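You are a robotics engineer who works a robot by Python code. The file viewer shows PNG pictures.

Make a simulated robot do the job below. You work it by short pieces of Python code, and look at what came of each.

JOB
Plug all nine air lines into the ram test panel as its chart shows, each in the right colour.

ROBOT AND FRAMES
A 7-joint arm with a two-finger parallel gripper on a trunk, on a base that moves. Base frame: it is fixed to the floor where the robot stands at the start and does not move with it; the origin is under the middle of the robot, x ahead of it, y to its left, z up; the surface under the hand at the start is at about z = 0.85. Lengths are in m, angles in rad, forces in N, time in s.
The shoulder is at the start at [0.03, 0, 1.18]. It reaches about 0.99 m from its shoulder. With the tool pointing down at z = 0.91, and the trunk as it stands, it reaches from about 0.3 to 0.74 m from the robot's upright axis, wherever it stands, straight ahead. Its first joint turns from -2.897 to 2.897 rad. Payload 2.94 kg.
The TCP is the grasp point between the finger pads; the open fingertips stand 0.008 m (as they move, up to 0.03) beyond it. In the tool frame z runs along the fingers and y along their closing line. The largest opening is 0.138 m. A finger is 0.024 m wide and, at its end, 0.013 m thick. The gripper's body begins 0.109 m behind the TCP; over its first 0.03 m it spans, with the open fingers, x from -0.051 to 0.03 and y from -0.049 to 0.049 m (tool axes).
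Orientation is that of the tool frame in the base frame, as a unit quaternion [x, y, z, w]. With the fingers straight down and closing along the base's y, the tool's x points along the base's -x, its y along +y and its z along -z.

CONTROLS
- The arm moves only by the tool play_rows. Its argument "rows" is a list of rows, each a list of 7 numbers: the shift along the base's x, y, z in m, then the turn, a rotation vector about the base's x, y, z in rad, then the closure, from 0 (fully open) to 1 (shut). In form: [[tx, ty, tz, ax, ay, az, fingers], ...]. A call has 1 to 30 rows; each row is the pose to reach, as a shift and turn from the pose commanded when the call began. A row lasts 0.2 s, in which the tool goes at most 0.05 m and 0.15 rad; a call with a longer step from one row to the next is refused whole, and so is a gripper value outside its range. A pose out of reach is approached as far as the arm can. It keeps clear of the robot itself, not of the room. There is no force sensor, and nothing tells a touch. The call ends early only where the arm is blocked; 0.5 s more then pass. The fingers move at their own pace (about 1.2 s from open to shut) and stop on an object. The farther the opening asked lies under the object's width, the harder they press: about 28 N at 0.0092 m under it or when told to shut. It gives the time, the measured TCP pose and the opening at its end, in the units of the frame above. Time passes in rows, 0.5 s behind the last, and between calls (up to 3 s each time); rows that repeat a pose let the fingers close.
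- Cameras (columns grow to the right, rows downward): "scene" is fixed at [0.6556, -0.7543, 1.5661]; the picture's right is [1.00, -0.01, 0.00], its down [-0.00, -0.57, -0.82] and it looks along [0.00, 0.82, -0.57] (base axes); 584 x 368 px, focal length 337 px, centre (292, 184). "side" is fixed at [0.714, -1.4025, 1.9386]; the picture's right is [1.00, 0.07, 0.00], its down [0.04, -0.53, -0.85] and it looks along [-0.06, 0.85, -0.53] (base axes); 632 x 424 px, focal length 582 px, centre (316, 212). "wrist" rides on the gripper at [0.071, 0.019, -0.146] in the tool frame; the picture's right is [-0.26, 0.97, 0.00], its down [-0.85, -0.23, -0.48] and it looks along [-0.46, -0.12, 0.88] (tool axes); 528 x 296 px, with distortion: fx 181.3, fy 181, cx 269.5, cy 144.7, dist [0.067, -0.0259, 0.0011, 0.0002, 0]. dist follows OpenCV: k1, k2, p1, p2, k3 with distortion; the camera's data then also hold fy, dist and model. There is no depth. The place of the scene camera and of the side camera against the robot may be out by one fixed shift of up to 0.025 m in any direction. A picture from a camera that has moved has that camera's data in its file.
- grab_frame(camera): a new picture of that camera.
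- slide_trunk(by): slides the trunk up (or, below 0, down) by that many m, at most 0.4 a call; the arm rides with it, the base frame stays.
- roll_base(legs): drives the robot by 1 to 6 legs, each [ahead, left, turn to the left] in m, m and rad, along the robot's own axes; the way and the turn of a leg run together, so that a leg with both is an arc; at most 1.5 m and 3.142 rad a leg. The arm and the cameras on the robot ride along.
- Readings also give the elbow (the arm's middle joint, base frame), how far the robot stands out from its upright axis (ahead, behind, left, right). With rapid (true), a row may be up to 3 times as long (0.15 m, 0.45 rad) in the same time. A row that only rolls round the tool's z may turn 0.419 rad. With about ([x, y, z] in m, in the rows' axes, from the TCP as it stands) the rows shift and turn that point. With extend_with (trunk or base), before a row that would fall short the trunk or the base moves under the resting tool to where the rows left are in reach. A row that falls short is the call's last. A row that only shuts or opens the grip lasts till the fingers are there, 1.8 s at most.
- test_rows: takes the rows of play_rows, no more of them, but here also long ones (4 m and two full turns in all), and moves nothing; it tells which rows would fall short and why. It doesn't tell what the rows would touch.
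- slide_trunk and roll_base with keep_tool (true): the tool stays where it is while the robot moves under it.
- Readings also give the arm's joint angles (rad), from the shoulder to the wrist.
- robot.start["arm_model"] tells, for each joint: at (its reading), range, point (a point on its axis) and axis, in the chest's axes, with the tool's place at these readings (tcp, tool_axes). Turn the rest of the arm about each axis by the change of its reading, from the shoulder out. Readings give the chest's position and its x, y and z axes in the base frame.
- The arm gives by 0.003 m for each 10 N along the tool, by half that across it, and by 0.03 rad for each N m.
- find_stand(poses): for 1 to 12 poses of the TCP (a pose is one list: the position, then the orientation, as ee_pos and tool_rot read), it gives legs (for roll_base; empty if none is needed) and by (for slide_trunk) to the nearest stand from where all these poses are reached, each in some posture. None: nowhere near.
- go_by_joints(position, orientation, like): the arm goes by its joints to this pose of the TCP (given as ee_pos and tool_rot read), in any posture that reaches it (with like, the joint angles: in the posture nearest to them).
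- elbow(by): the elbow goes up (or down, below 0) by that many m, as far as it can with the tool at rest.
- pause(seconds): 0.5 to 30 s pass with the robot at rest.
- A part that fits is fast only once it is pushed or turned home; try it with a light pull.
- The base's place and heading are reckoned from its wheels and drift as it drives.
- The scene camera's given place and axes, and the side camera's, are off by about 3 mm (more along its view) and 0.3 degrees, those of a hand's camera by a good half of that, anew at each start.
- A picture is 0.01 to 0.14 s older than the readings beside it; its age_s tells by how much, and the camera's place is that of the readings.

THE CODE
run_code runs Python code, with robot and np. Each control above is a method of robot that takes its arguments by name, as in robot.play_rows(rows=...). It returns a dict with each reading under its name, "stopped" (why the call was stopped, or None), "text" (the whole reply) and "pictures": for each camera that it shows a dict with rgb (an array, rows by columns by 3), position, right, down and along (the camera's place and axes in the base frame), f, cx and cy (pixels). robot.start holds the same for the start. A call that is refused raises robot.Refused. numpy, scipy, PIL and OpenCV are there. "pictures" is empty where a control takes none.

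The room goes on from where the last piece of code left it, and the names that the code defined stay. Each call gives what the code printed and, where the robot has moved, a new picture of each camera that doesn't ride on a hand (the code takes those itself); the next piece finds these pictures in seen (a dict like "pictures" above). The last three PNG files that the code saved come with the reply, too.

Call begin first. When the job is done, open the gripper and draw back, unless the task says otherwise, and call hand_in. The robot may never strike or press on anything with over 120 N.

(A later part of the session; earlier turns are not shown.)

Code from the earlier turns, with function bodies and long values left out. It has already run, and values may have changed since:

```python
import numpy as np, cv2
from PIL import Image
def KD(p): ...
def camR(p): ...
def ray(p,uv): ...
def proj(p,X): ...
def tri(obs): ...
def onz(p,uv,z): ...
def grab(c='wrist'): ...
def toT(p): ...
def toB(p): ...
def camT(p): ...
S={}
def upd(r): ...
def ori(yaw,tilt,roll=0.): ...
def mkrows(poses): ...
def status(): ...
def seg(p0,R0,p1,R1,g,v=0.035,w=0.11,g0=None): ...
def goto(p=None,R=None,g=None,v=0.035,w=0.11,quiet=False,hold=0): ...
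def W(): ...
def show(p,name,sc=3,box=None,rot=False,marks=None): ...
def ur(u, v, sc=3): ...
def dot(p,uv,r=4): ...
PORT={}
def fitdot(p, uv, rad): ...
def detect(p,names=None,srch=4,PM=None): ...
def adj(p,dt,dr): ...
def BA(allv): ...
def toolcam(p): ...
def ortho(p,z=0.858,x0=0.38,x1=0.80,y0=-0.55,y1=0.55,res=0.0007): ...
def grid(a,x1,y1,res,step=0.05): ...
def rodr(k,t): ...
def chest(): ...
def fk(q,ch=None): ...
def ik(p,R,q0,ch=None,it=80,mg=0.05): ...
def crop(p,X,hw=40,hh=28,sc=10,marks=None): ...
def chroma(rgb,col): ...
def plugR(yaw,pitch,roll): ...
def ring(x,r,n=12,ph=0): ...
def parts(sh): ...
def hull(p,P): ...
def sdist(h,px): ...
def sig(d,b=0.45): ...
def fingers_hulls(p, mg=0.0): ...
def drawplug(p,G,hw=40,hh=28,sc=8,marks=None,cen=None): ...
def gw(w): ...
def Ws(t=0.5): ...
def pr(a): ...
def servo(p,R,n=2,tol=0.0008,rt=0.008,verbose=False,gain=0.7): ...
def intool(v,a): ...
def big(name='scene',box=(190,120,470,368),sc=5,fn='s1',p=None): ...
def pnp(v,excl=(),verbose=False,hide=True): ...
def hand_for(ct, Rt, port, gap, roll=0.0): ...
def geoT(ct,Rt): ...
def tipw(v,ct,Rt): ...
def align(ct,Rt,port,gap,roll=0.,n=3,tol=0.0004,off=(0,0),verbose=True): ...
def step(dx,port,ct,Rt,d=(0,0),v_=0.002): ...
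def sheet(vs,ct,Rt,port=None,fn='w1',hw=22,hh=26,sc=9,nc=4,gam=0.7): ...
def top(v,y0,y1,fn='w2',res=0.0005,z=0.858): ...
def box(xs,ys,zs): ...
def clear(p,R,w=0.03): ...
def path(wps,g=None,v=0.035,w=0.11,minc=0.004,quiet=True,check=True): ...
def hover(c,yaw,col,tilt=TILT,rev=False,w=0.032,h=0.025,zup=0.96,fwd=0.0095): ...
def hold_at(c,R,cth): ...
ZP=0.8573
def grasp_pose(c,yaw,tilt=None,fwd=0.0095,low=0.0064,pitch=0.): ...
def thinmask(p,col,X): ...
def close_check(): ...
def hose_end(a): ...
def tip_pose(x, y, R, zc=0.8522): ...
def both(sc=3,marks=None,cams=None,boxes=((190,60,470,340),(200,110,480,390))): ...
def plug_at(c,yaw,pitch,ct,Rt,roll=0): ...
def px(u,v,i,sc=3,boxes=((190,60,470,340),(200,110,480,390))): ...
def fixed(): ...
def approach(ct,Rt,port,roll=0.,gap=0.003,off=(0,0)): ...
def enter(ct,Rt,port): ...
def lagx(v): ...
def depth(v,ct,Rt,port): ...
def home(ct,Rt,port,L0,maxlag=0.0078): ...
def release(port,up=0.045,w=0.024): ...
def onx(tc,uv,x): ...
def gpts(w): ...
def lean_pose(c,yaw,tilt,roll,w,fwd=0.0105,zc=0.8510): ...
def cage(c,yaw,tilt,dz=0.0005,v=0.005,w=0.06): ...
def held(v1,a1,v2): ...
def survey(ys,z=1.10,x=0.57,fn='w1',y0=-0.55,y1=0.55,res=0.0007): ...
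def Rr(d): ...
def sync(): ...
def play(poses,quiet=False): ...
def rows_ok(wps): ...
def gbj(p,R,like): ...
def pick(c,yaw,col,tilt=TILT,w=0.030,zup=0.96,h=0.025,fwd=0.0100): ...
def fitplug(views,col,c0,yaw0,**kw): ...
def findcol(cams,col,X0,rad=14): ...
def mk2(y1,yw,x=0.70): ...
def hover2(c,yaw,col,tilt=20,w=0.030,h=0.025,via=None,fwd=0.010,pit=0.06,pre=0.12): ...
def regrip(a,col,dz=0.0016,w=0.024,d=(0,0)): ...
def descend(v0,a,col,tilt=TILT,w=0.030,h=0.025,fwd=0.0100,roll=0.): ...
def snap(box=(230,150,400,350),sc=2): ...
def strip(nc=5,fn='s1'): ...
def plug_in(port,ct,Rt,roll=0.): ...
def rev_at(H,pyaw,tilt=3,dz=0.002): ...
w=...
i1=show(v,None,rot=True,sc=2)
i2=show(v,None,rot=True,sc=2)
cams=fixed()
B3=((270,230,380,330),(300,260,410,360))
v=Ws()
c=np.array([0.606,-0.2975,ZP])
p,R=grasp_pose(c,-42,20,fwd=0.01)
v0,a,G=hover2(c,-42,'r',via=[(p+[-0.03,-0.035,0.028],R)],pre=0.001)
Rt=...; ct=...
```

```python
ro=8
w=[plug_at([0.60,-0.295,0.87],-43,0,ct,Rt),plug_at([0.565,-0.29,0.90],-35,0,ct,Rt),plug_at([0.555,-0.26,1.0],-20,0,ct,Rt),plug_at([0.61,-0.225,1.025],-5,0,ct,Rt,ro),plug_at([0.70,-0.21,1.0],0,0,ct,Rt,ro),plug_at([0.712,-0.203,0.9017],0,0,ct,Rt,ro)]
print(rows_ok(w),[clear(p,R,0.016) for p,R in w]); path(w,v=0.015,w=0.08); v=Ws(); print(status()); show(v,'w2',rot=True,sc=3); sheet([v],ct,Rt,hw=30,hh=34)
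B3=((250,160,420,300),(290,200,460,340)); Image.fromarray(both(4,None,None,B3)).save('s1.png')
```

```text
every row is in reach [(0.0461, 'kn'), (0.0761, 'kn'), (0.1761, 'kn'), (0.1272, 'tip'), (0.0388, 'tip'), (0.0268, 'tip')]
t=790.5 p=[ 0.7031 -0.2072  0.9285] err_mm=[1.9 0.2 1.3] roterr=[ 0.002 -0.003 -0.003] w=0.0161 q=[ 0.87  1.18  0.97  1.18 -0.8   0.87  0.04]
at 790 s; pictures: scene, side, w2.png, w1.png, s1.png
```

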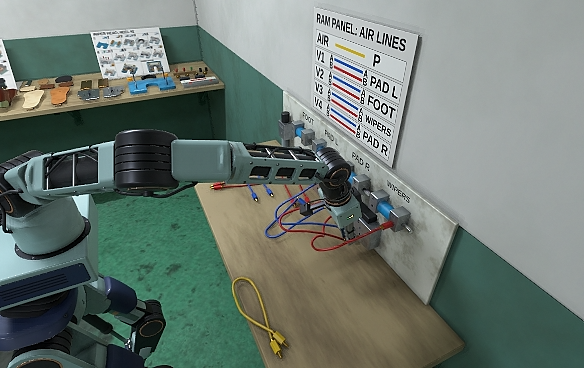

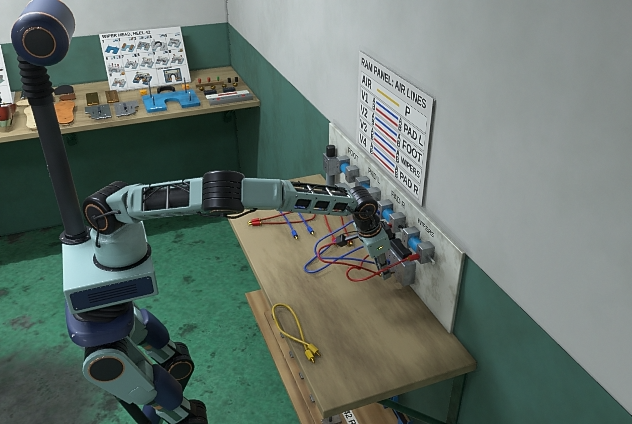

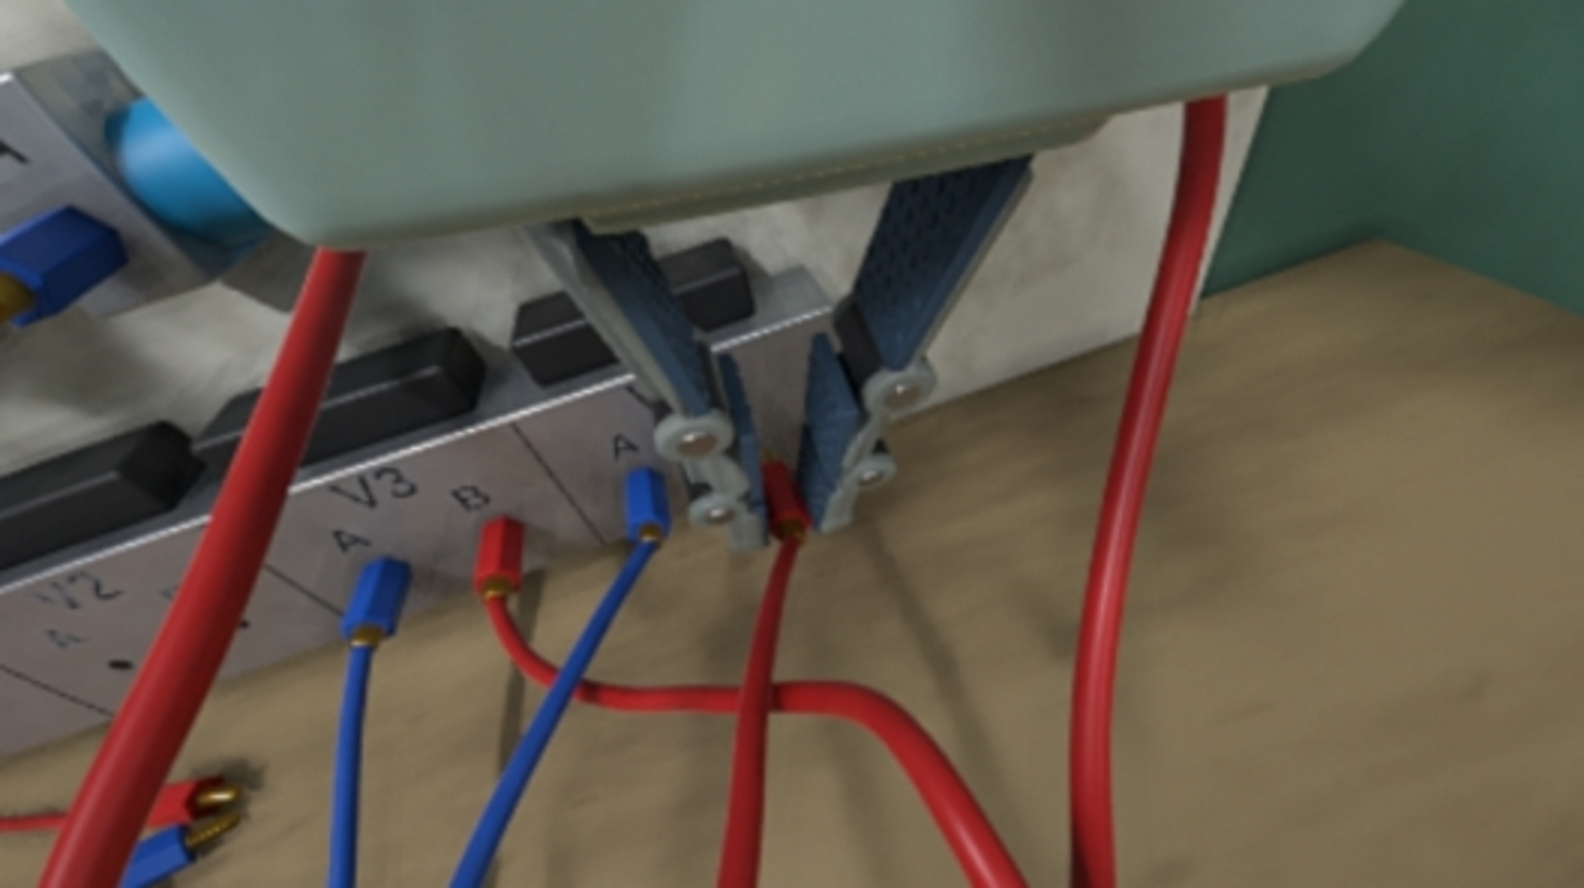

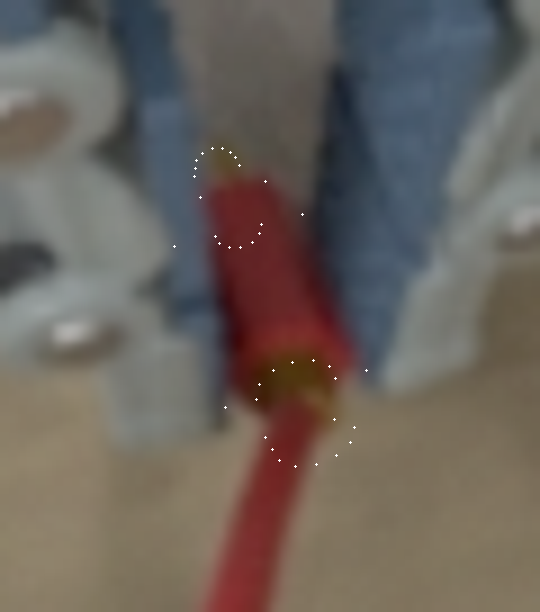

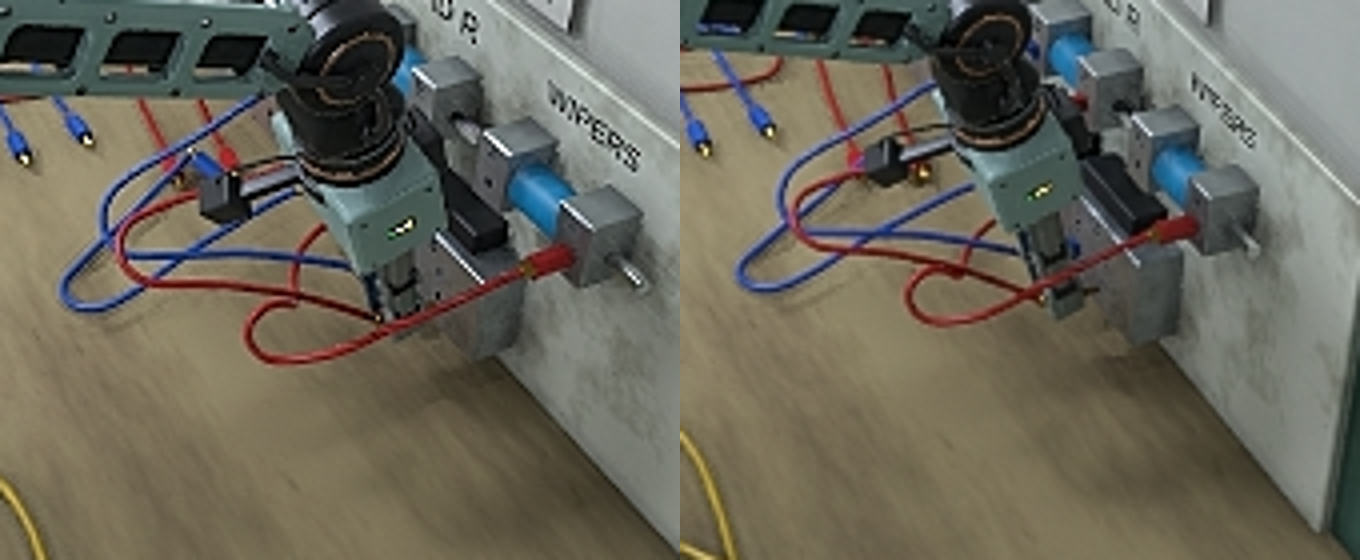

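```python
port='V4B'; v=approach(ct,Rt,port,ro); L0=lagx(v); print(v['dots'], np.round((v['tp']-v['tp0'])*1000,2))
sheet([v],ct,Rt,port,hw=16,hh=22,sc=18,gam=0.55)
```

```text
clear at home (0.0021, 'tip')
   align 1 [ 0.68  0.73 -0.52] [-0.001  0.003  0.002]
   align 1 [ 0.05 -0.9  -0.41] [-0.     0.003  0.003]
   align 1 [-0.8   0.45  0.89] [-0.001  0.004  0.001]
   align 1 [ 0.34  0.2  -0.41] [-0.001  0.003  0.002]
{'V2A': (np.float64(487.9614500888098), np.float64(70.64444437326567), np.float64(0.0024828461428479578))} [-0.35  0.18 -0.06]
at 796 s; pictures: scene, side, w1.png
```

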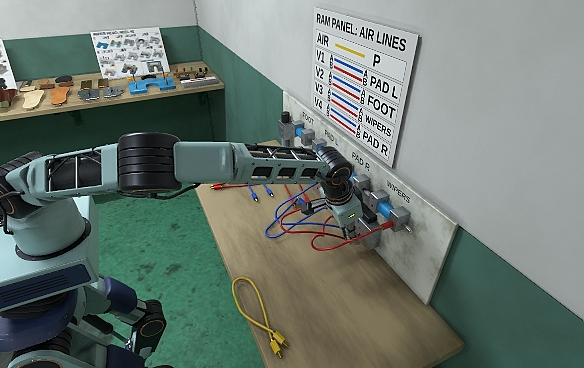

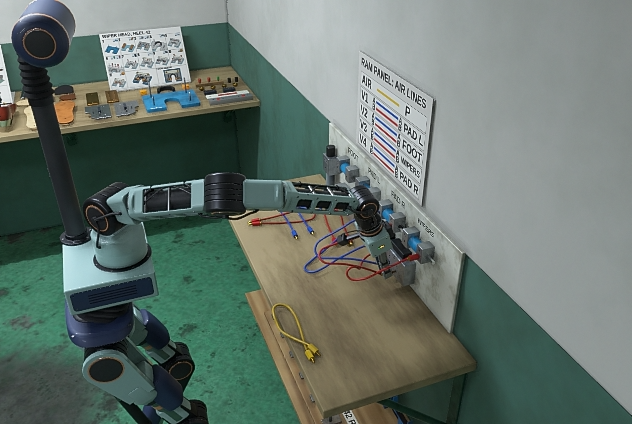

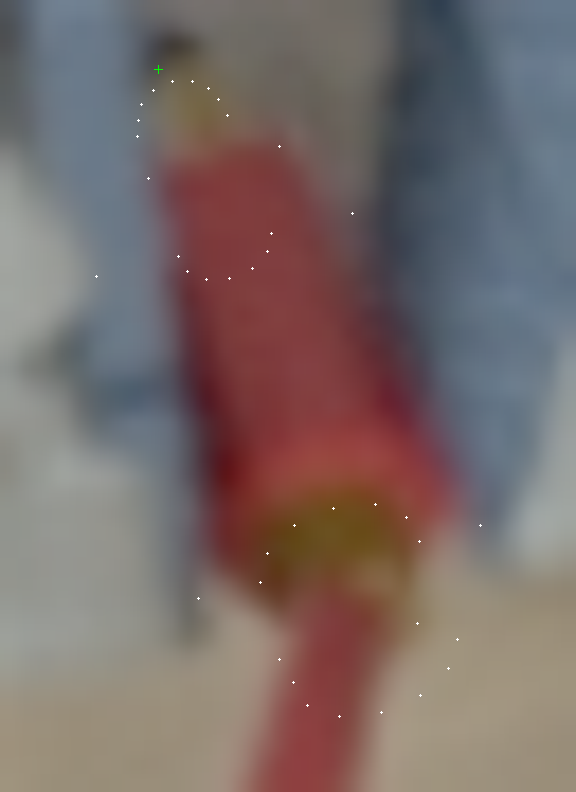

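```python
vs=[v]+enter(ct,Rt,port); ok=False
if depth(vs[-1],ct,Rt,port)>0.002:
    vs2,d1,d2=home(ct,Rt,port,L0); vs+=vs2[-1:]; ok=d2>0.0115
sheet(vs,ct,Rt,port); print(ok)
```

```text
step 1 tip-port [-0.4  0.1  0.9] lag [ 1.6 -0.2  1.1] rot [ 0.001 -0.003 -0.   ] w 0.0161
   step 1 tip-port [0.9 0.2 1.5] lag [-0.7  0.   1.8] rot [ 0.    -0.001 -0.001] w 0.0161
False
at 798 s; pictures: scene, side, w1.png
```

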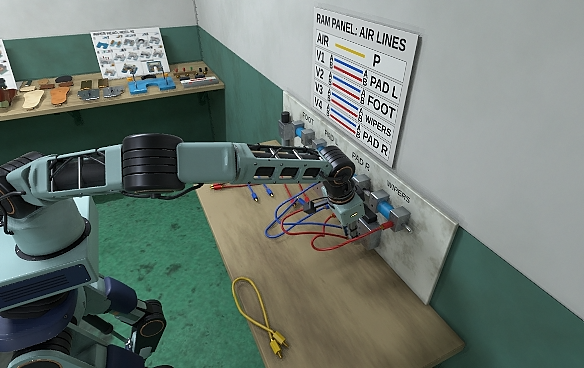

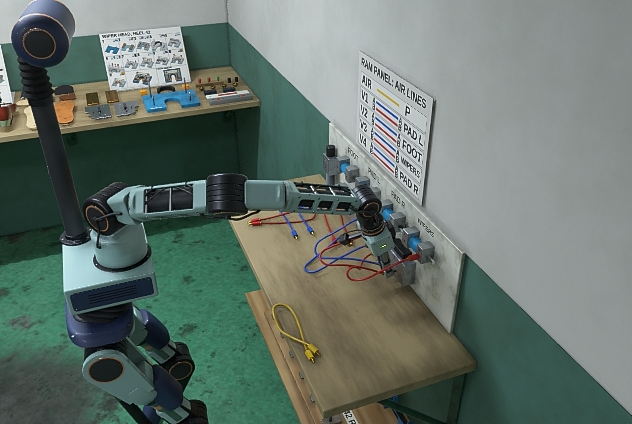

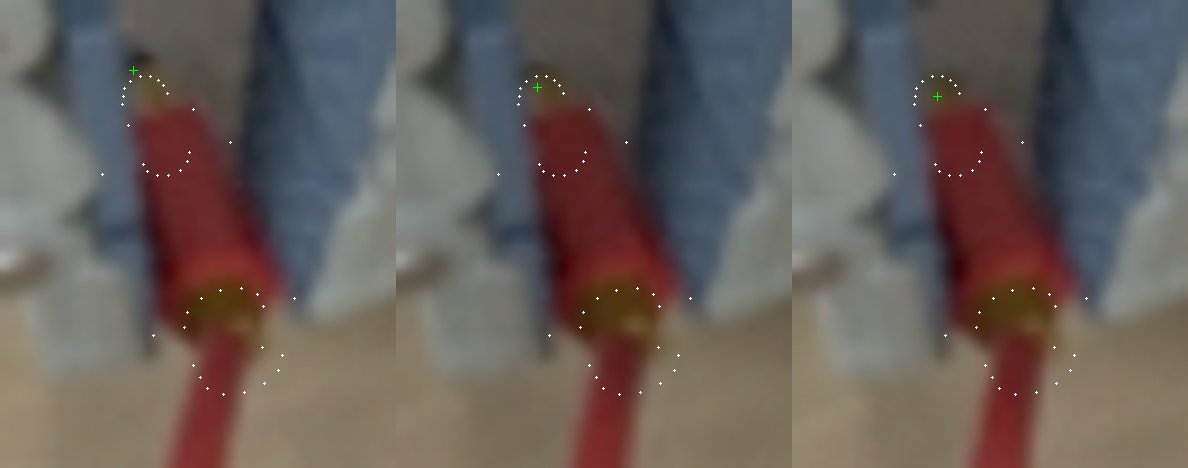

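```python
print(L0); vs=[step(-0.001,port,ct,Rt,d=(0,-0.0014)),step(0.0025,port,ct,Rt),step(0.002,port,ct,Rt)]; sheet(vs,ct,Rt,port)
```

```text
0.0026060643027573382
   step 1 tip-port [1.6 0.4 1.1] lag [1.  0.1 2.8] rot [ 0.001 -0.003  0.   ] w 0.0161
   step 1 tip-port [ 3.7 -0.1  1.3] lag [ 0.7 -0.4  2.9] rot [ 0.002 -0.003  0.001] w 0.0161
   step 1 tip-port [4.6 0.2 1. ] lag [-0.4 -0.2  2.7] rot [ 0.002 -0.002  0.001] w 0.0161
at 801 s; pictures: scene, side, w1.png
```

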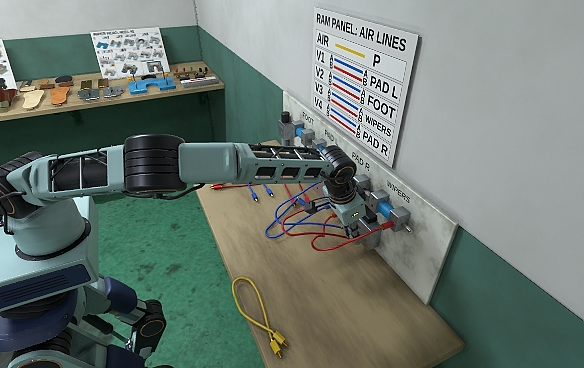

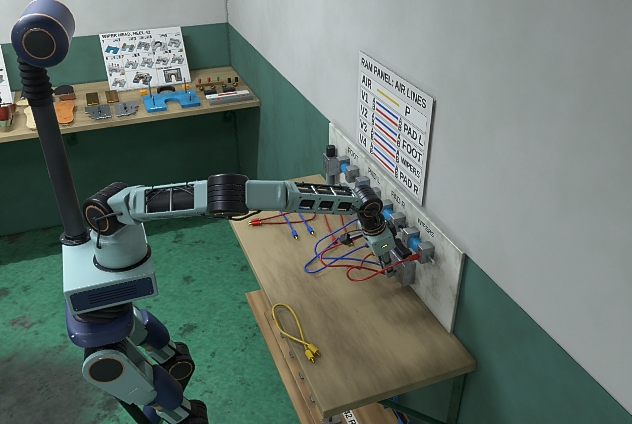

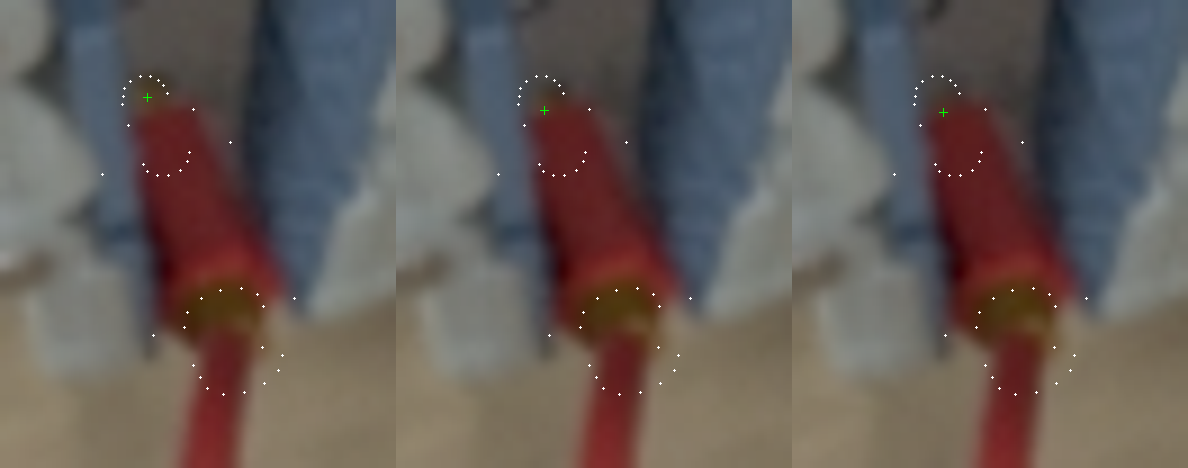

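```python
step(0.0005,port,ct,Rt,d=(0,0.0014)); vs,d1,d2=home(ct,Rt,port,0.0018); sheet(vs[-4:],ct,Rt,port)
```

```text
step 1 tip-port [ 4.2 -0.5  1.5] lag [-1.3 -0.7  1.9] rot [ 0.002 -0.001  0.   ] w 0.0161
   step 1 tip-port [6.8 0.5 0.9] lag [-1.1  0.   1.4] rot [0.002 0.004 0.004] w 0.0161
   step 1 tip-port [7.4 0.8 0.7] lag [-2.8  0.4  1.3] rot [0.003 0.008 0.002] w 0.0161
   step 1 tip-port [10.1  0.6  0.4] lag [-2.7  0.2  1. ] rot [0.004 0.008 0.   ] w 0.0161
   step 1 tip-port [11.7  0.3  0.8] lag [-3.5 -0.1  1.5] rot [0.002 0.009 0.002] w 0.0161
   step 1 tip-port [11.5 -0.2  0.5] lag [-6.  -0.6  1.5] rot [0.004 0.017 0.003] w 0.0161
   step 1 tip-port [11.6  0.1  0.9] lag [ 3.3 -0.1  1. ] rot [ 0.001 -0.006 -0.002] w 0.0161
depth pushed 11.5, pulled 11.6, pull lag 1.5
at 810 s; pictures: scene, side, w1.png
```

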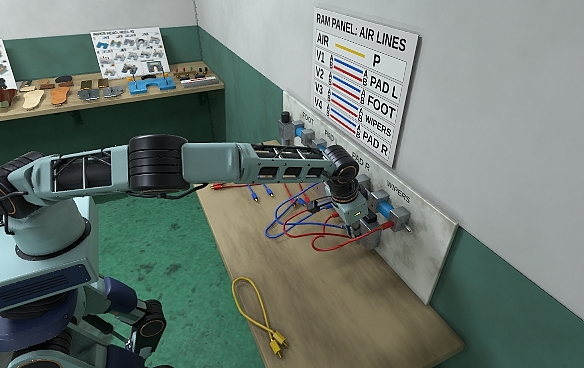

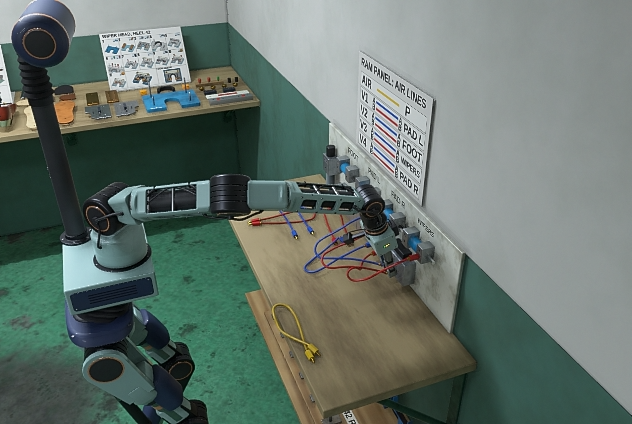

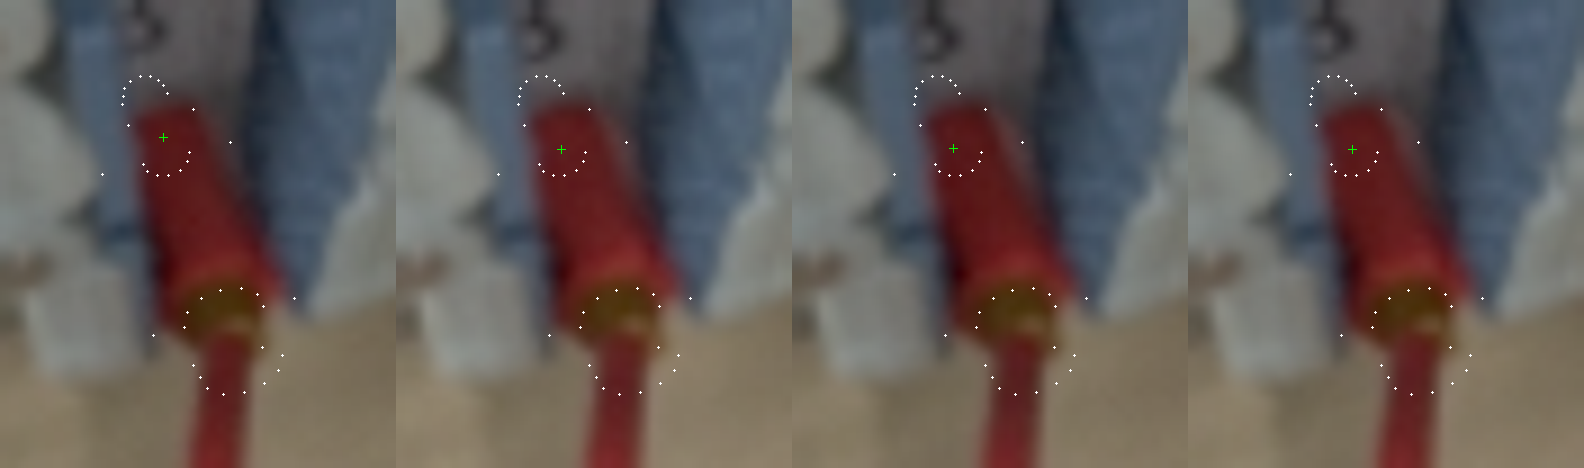

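```python
release(port,up=0.03); v=pnp(Ws()); i1=crop(v,PORT['V4A']+[-.012,-.01,0],45,30,10)
path([(S['cp']-S['cR'][:,2]*0.11,None)],v=0.025)
path([([0.68,-0.215,1.09],ori(0,0))],v=0.025); goto(g=gw(0.1),quiet=True); v=pnp(Ws()); show(v,'w2',rot=True,sc=3)
Image.fromarray(i1).save('w1.png'); print(status())
```

```text
t=818.2 p=[ 0.679  -0.2145  1.0918] err_mm=[-1.   0.5  1.8] roterr=[ 0.001 -0.004 -0.002] w=0.1001 q=[ 0.35  1.18  0.24  0.21 -0.23  1.76 -0.29]
at 818 s; pictures: scene, side, w2.png, w1.png
```

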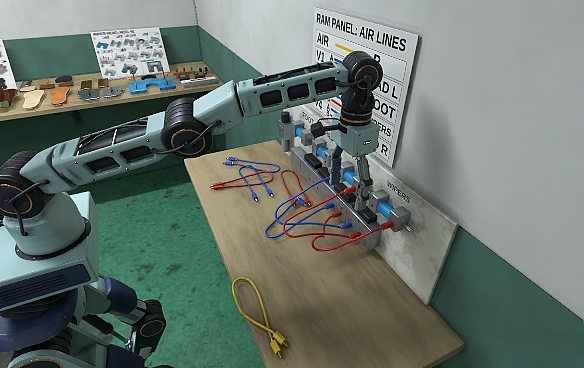

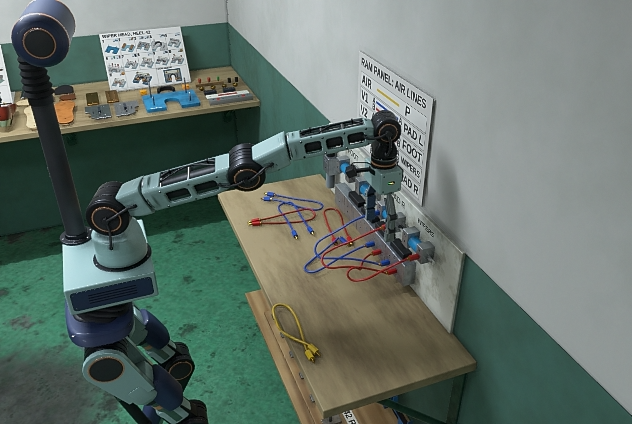

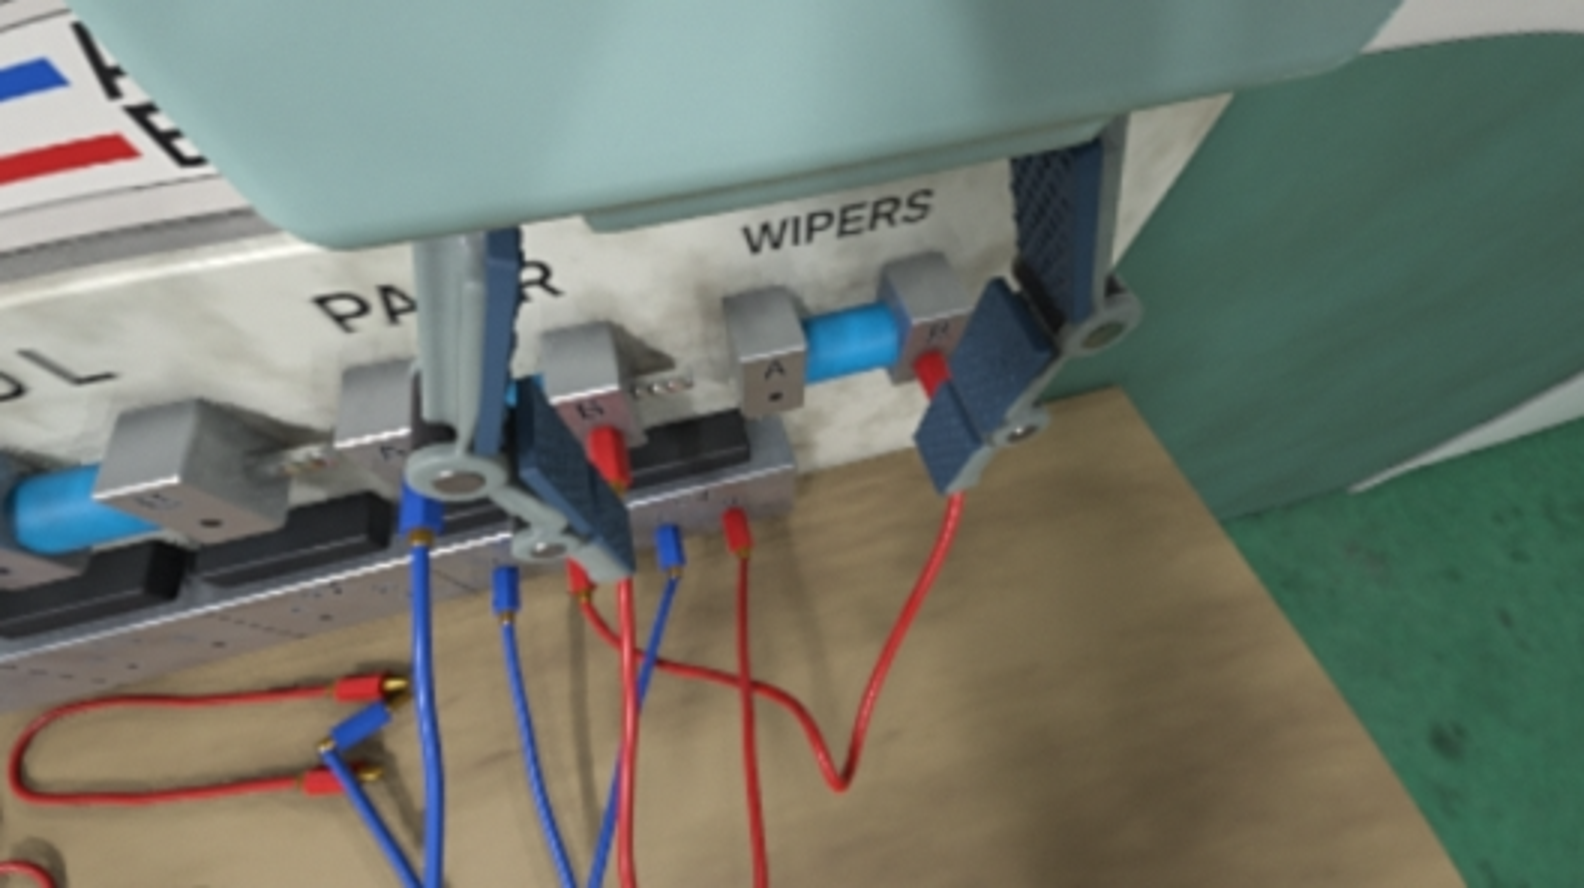

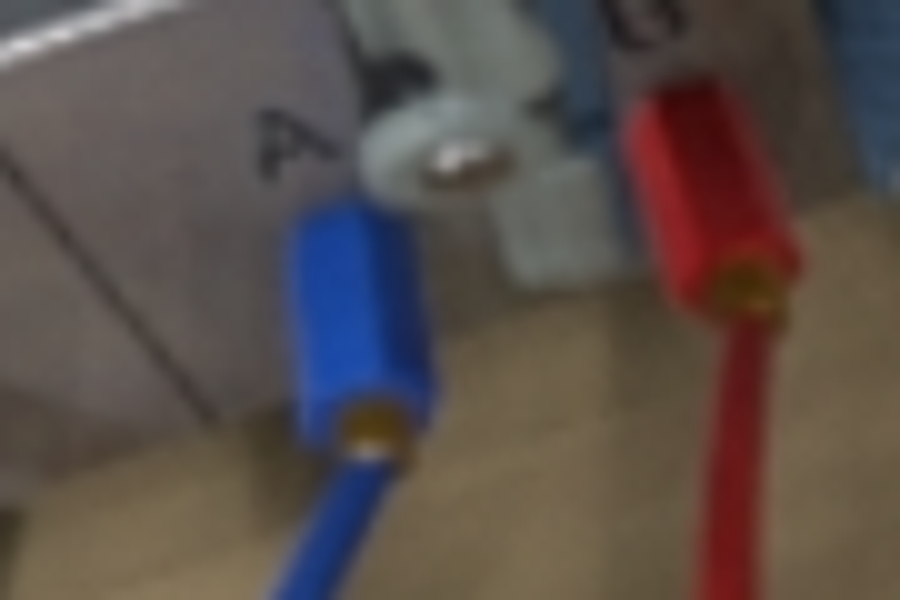

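```python
path([([0.60,-0.15,1.12],ori(0,0))]); tv=survey([0.03,0.18,0.33],z=1.09,x=0.56,y0=-0.15,y1=0.55,res=0.0005); show(tv[0],'w2',rot=True,sc=3)
```

```text
at 827 s; pictures: scene, side, w1.png, w2.png
```

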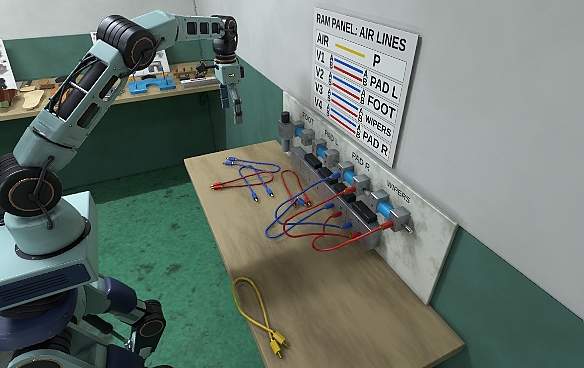

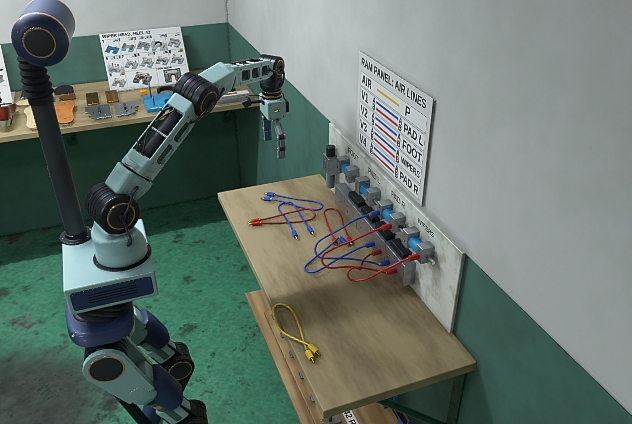

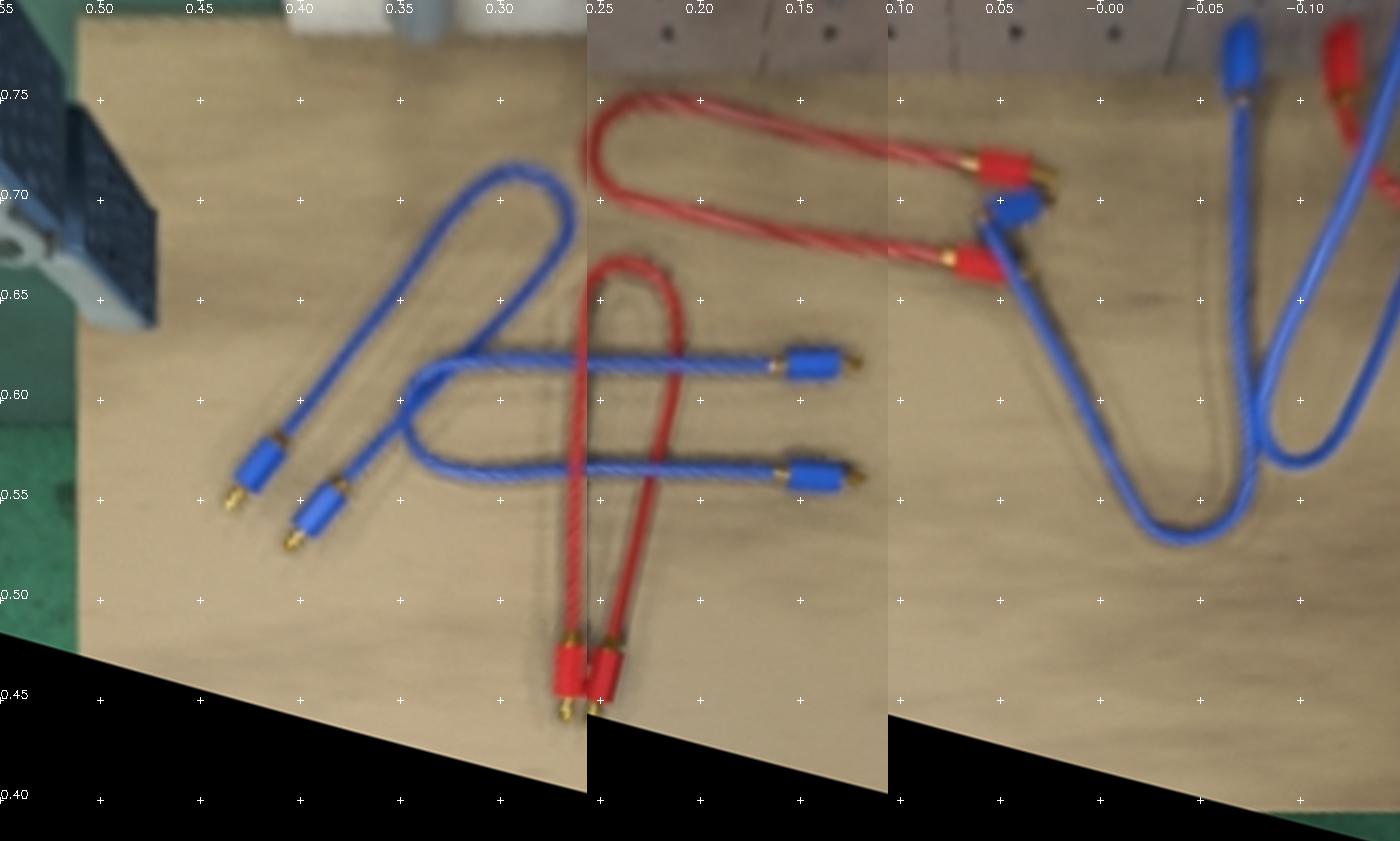

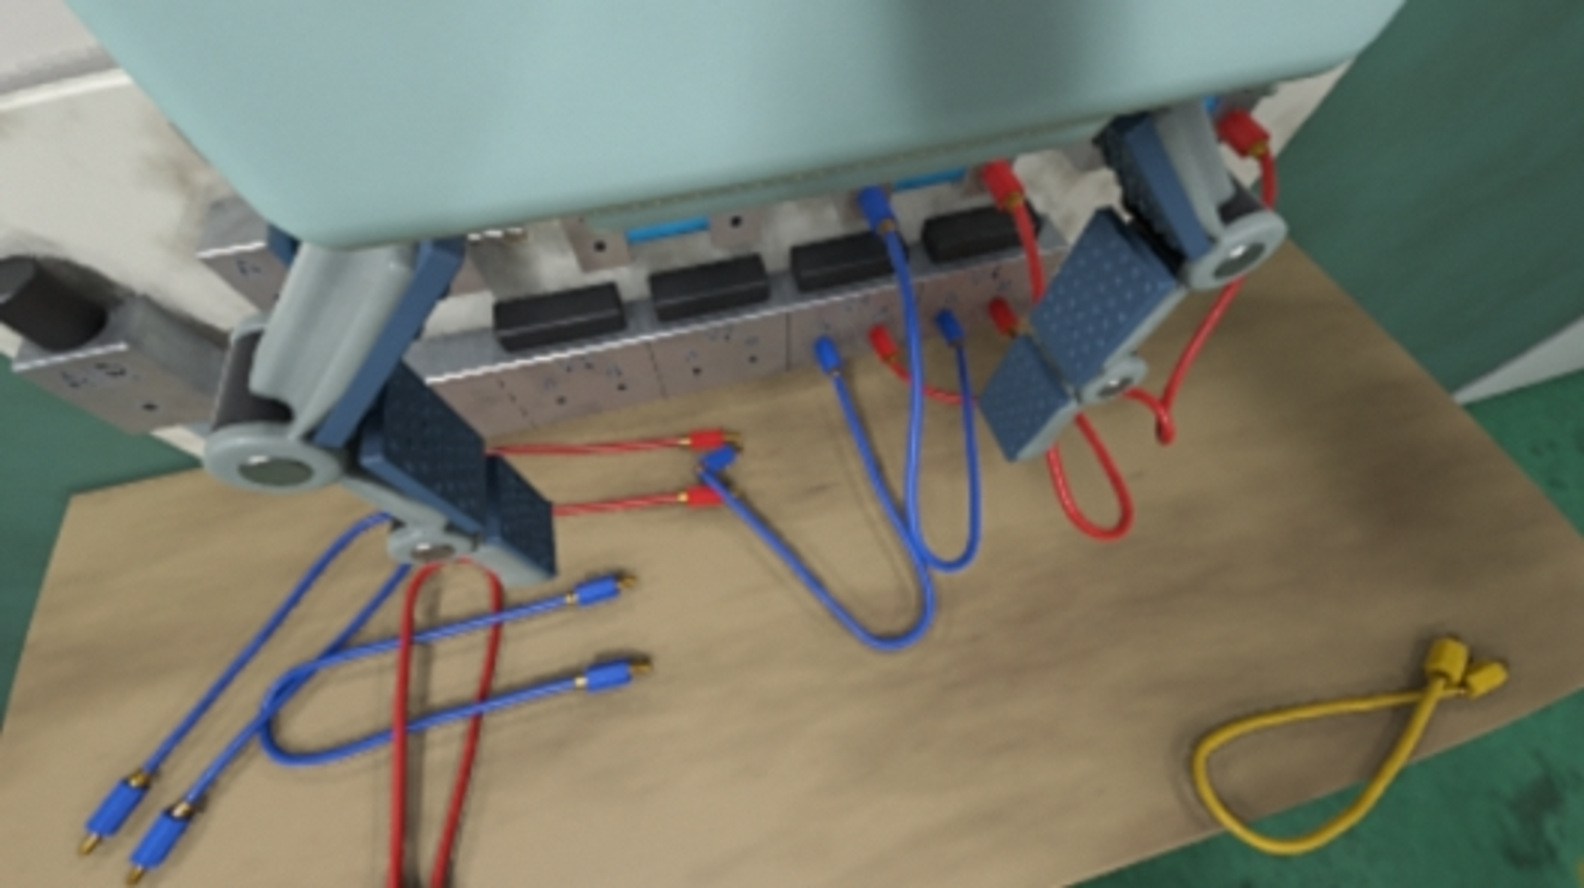

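```python
goto(g=gw(0.026),quiet=True)
R=ori(-99,5); ph=tip_pose(0.6805,0.14,R); print(clear(ph,R,0.026))
w=[([0.64,0.18,1.05],ori(-50,5)),(ph+[0,0,0.10],R),(ph+[0,0,0.025],R)]; print(rows_ok(w+[(ph,R)]))
path(w); v0=Ws(); show(v0,'w1',rot=True,sc=3,marks=proj(v0,[[0.6805,0.14,0.8535]])); print(status())
```

```text
(0.007, 'cam')
every row is in reach
t=832.7 p=[0.6822 0.1406 0.9087] err_mm=[ 1.3 -2.   0.6] roterr=[ 0.001 -0.003 -0.005] w=0.0256 q=[-0.22  1.13  0.08  0.84 -0.16  1.22  2.04]
at 833 s; pictures: scene, side, w1.png
```

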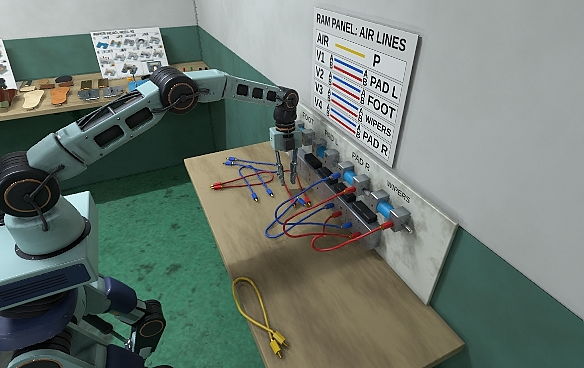

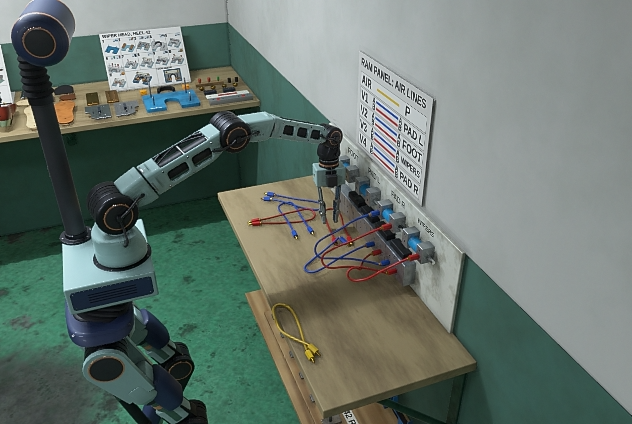

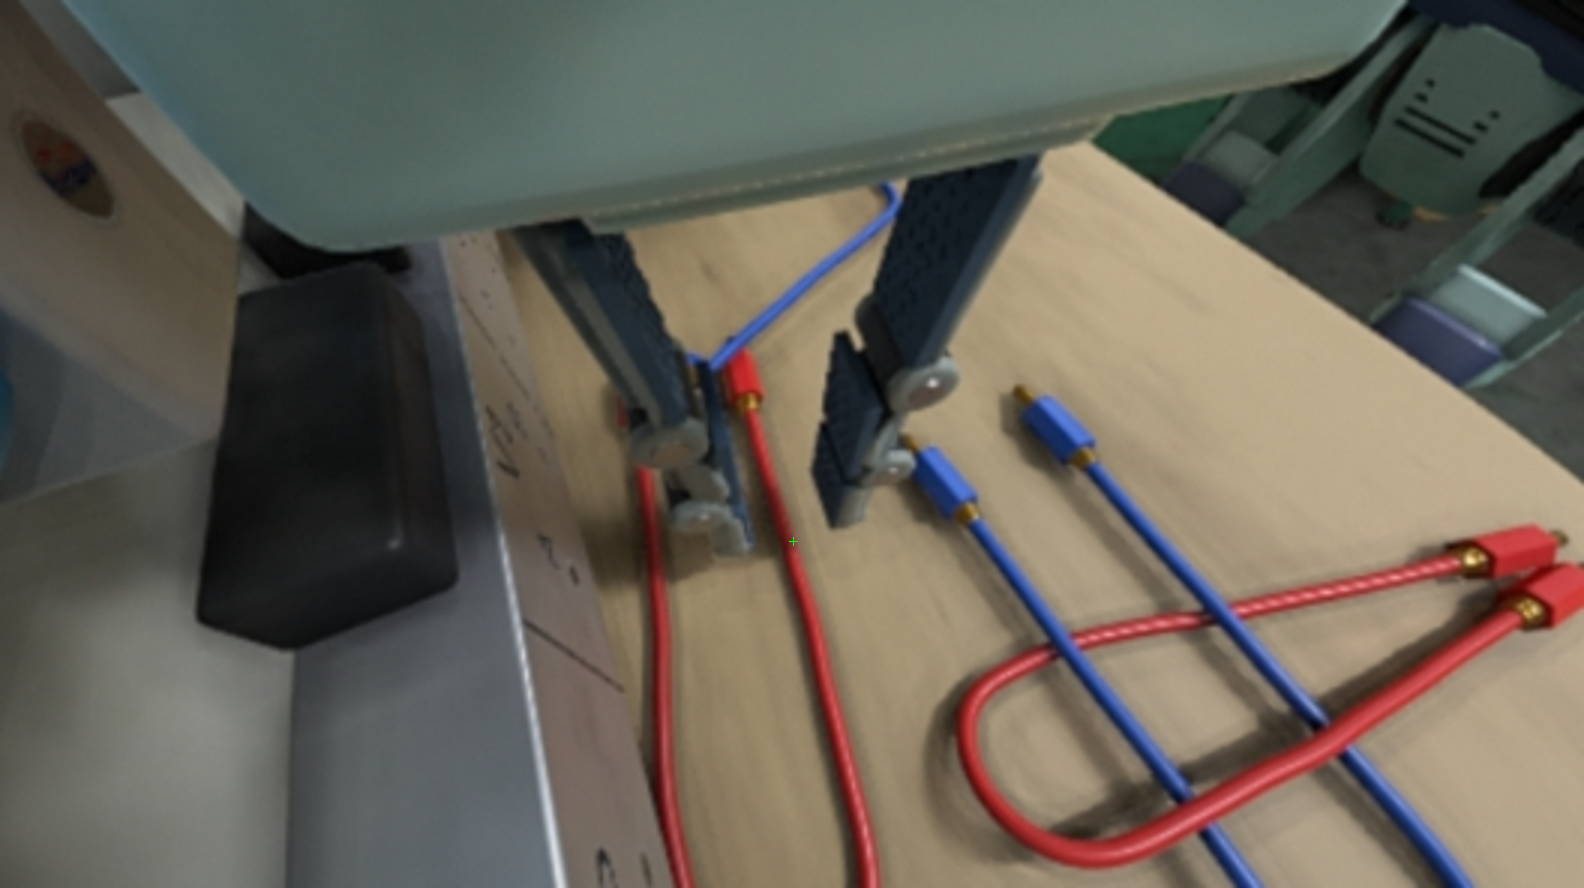

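```python
R=ori(-90,3); ph=tip_pose(0.6812,0.14,R,zc=0.8512); print(clear(ph,R,0.026)); err=v0['tp']-S['cp']
path([(ph-err+[0,0,0.02],R),(ph-err+[0,0,0.0008],R)],v=0.01,minc=0.001); v1=servo(ph,R,n=2)
goto(g=gw(0.012),quiet=True); goto(g=1.0,hold=1,quiet=True); print(status())
if S['w']>0.002:
    path([(S['cp']+[-0.012,0.032,0.002],None)],v=0.006,minc=0.001)
v=Ws(); show(v,'w1',rot=True,sc=3); print(status())
```

```text
(0.0183, 'body')
t=835.9 p=[0.6816 0.1423 0.8829] err_mm=[ 2.7 -1.2  1.3] roterr=[-0.003 -0.002  0.001] w=0.0 q=[-0.19  1.14  0.11  0.9  -0.17  1.13  1.89]
t=836.4 p=[0.6817 0.1422 0.8828] err_mm=[ 2.8 -1.2  1.2] roterr=[-0.003 -0.002  0.001] w=0.0 q=[-0.19  1.13  0.11  0.9  -0.17  1.13  1.89]
at 836 s; pictures: scene, side, w1.png
```

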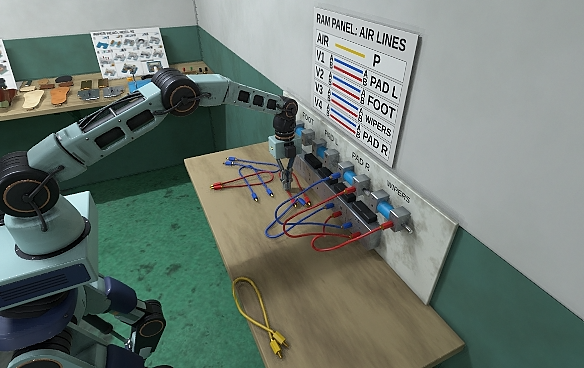

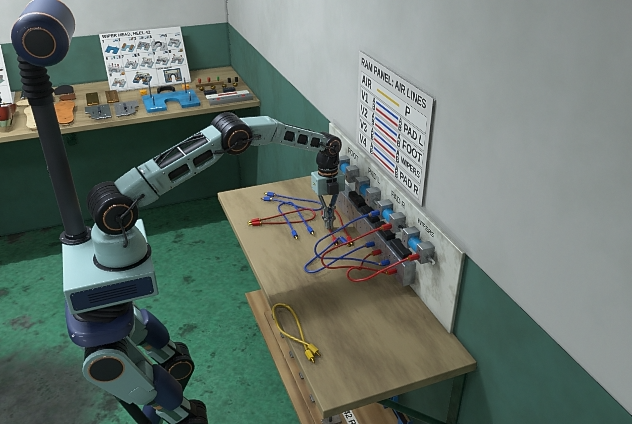

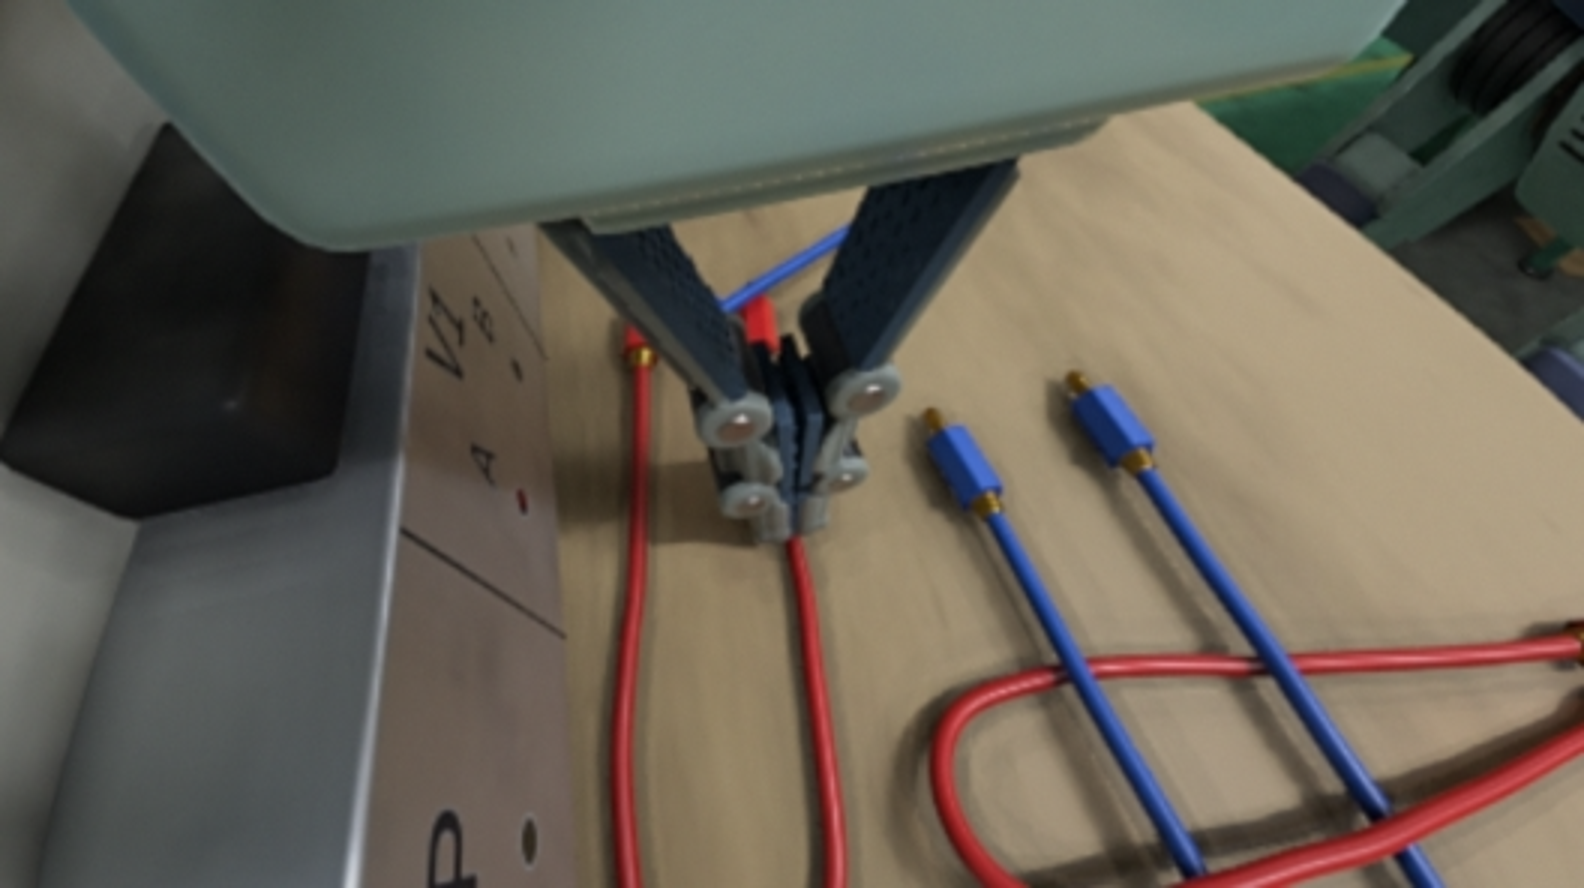

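```python
goto(g=gw(0.022),quiet=True); goto(S['cp']+[0,0,0.012],quiet=True); v0=Ws()
ph=tip_pose(0.6735,0.096,R,zc=0.8504); err=v0['tp']-S['cp']
path([(ph-err+[0,0,0.012],R),(ph-err+[0,0,0.0003],R)],v=0.01,minc=0.001); v1=servo(ph,R,n=2); i1=crop(v1,[0.6735,0.096,0.855],50,40,8); print(status())
goto(g=gw(0.010),quiet=True); goto(g=gw(0.001),hold=1,quiet=True); print(status()); v=Ws()
Image.fromarray(np.hstack([i1,crop(v,[0.6735,0.096,0.855],50,40,8)])).save('w1.png')
```

```text
t=840.4 p=[0.6733 0.0971 0.8818] err_mm=[ 2.6 -2.3  0.9] roterr=[-0.003 -0.002  0.001] w=0.0221 q=[-0.12  1.07  0.1   1.03 -0.17  1.05  1.83]
t=842.0 p=[0.6734 0.097  0.8821] err_mm=[ 2.6 -2.5  1.2] roterr=[-0.003 -0.002 -0.004] w=0.0048 q=[-0.13  1.07  0.1   1.03 -0.17  1.05  1.83]
at 843 s; pictures: scene, side, w1.png
```

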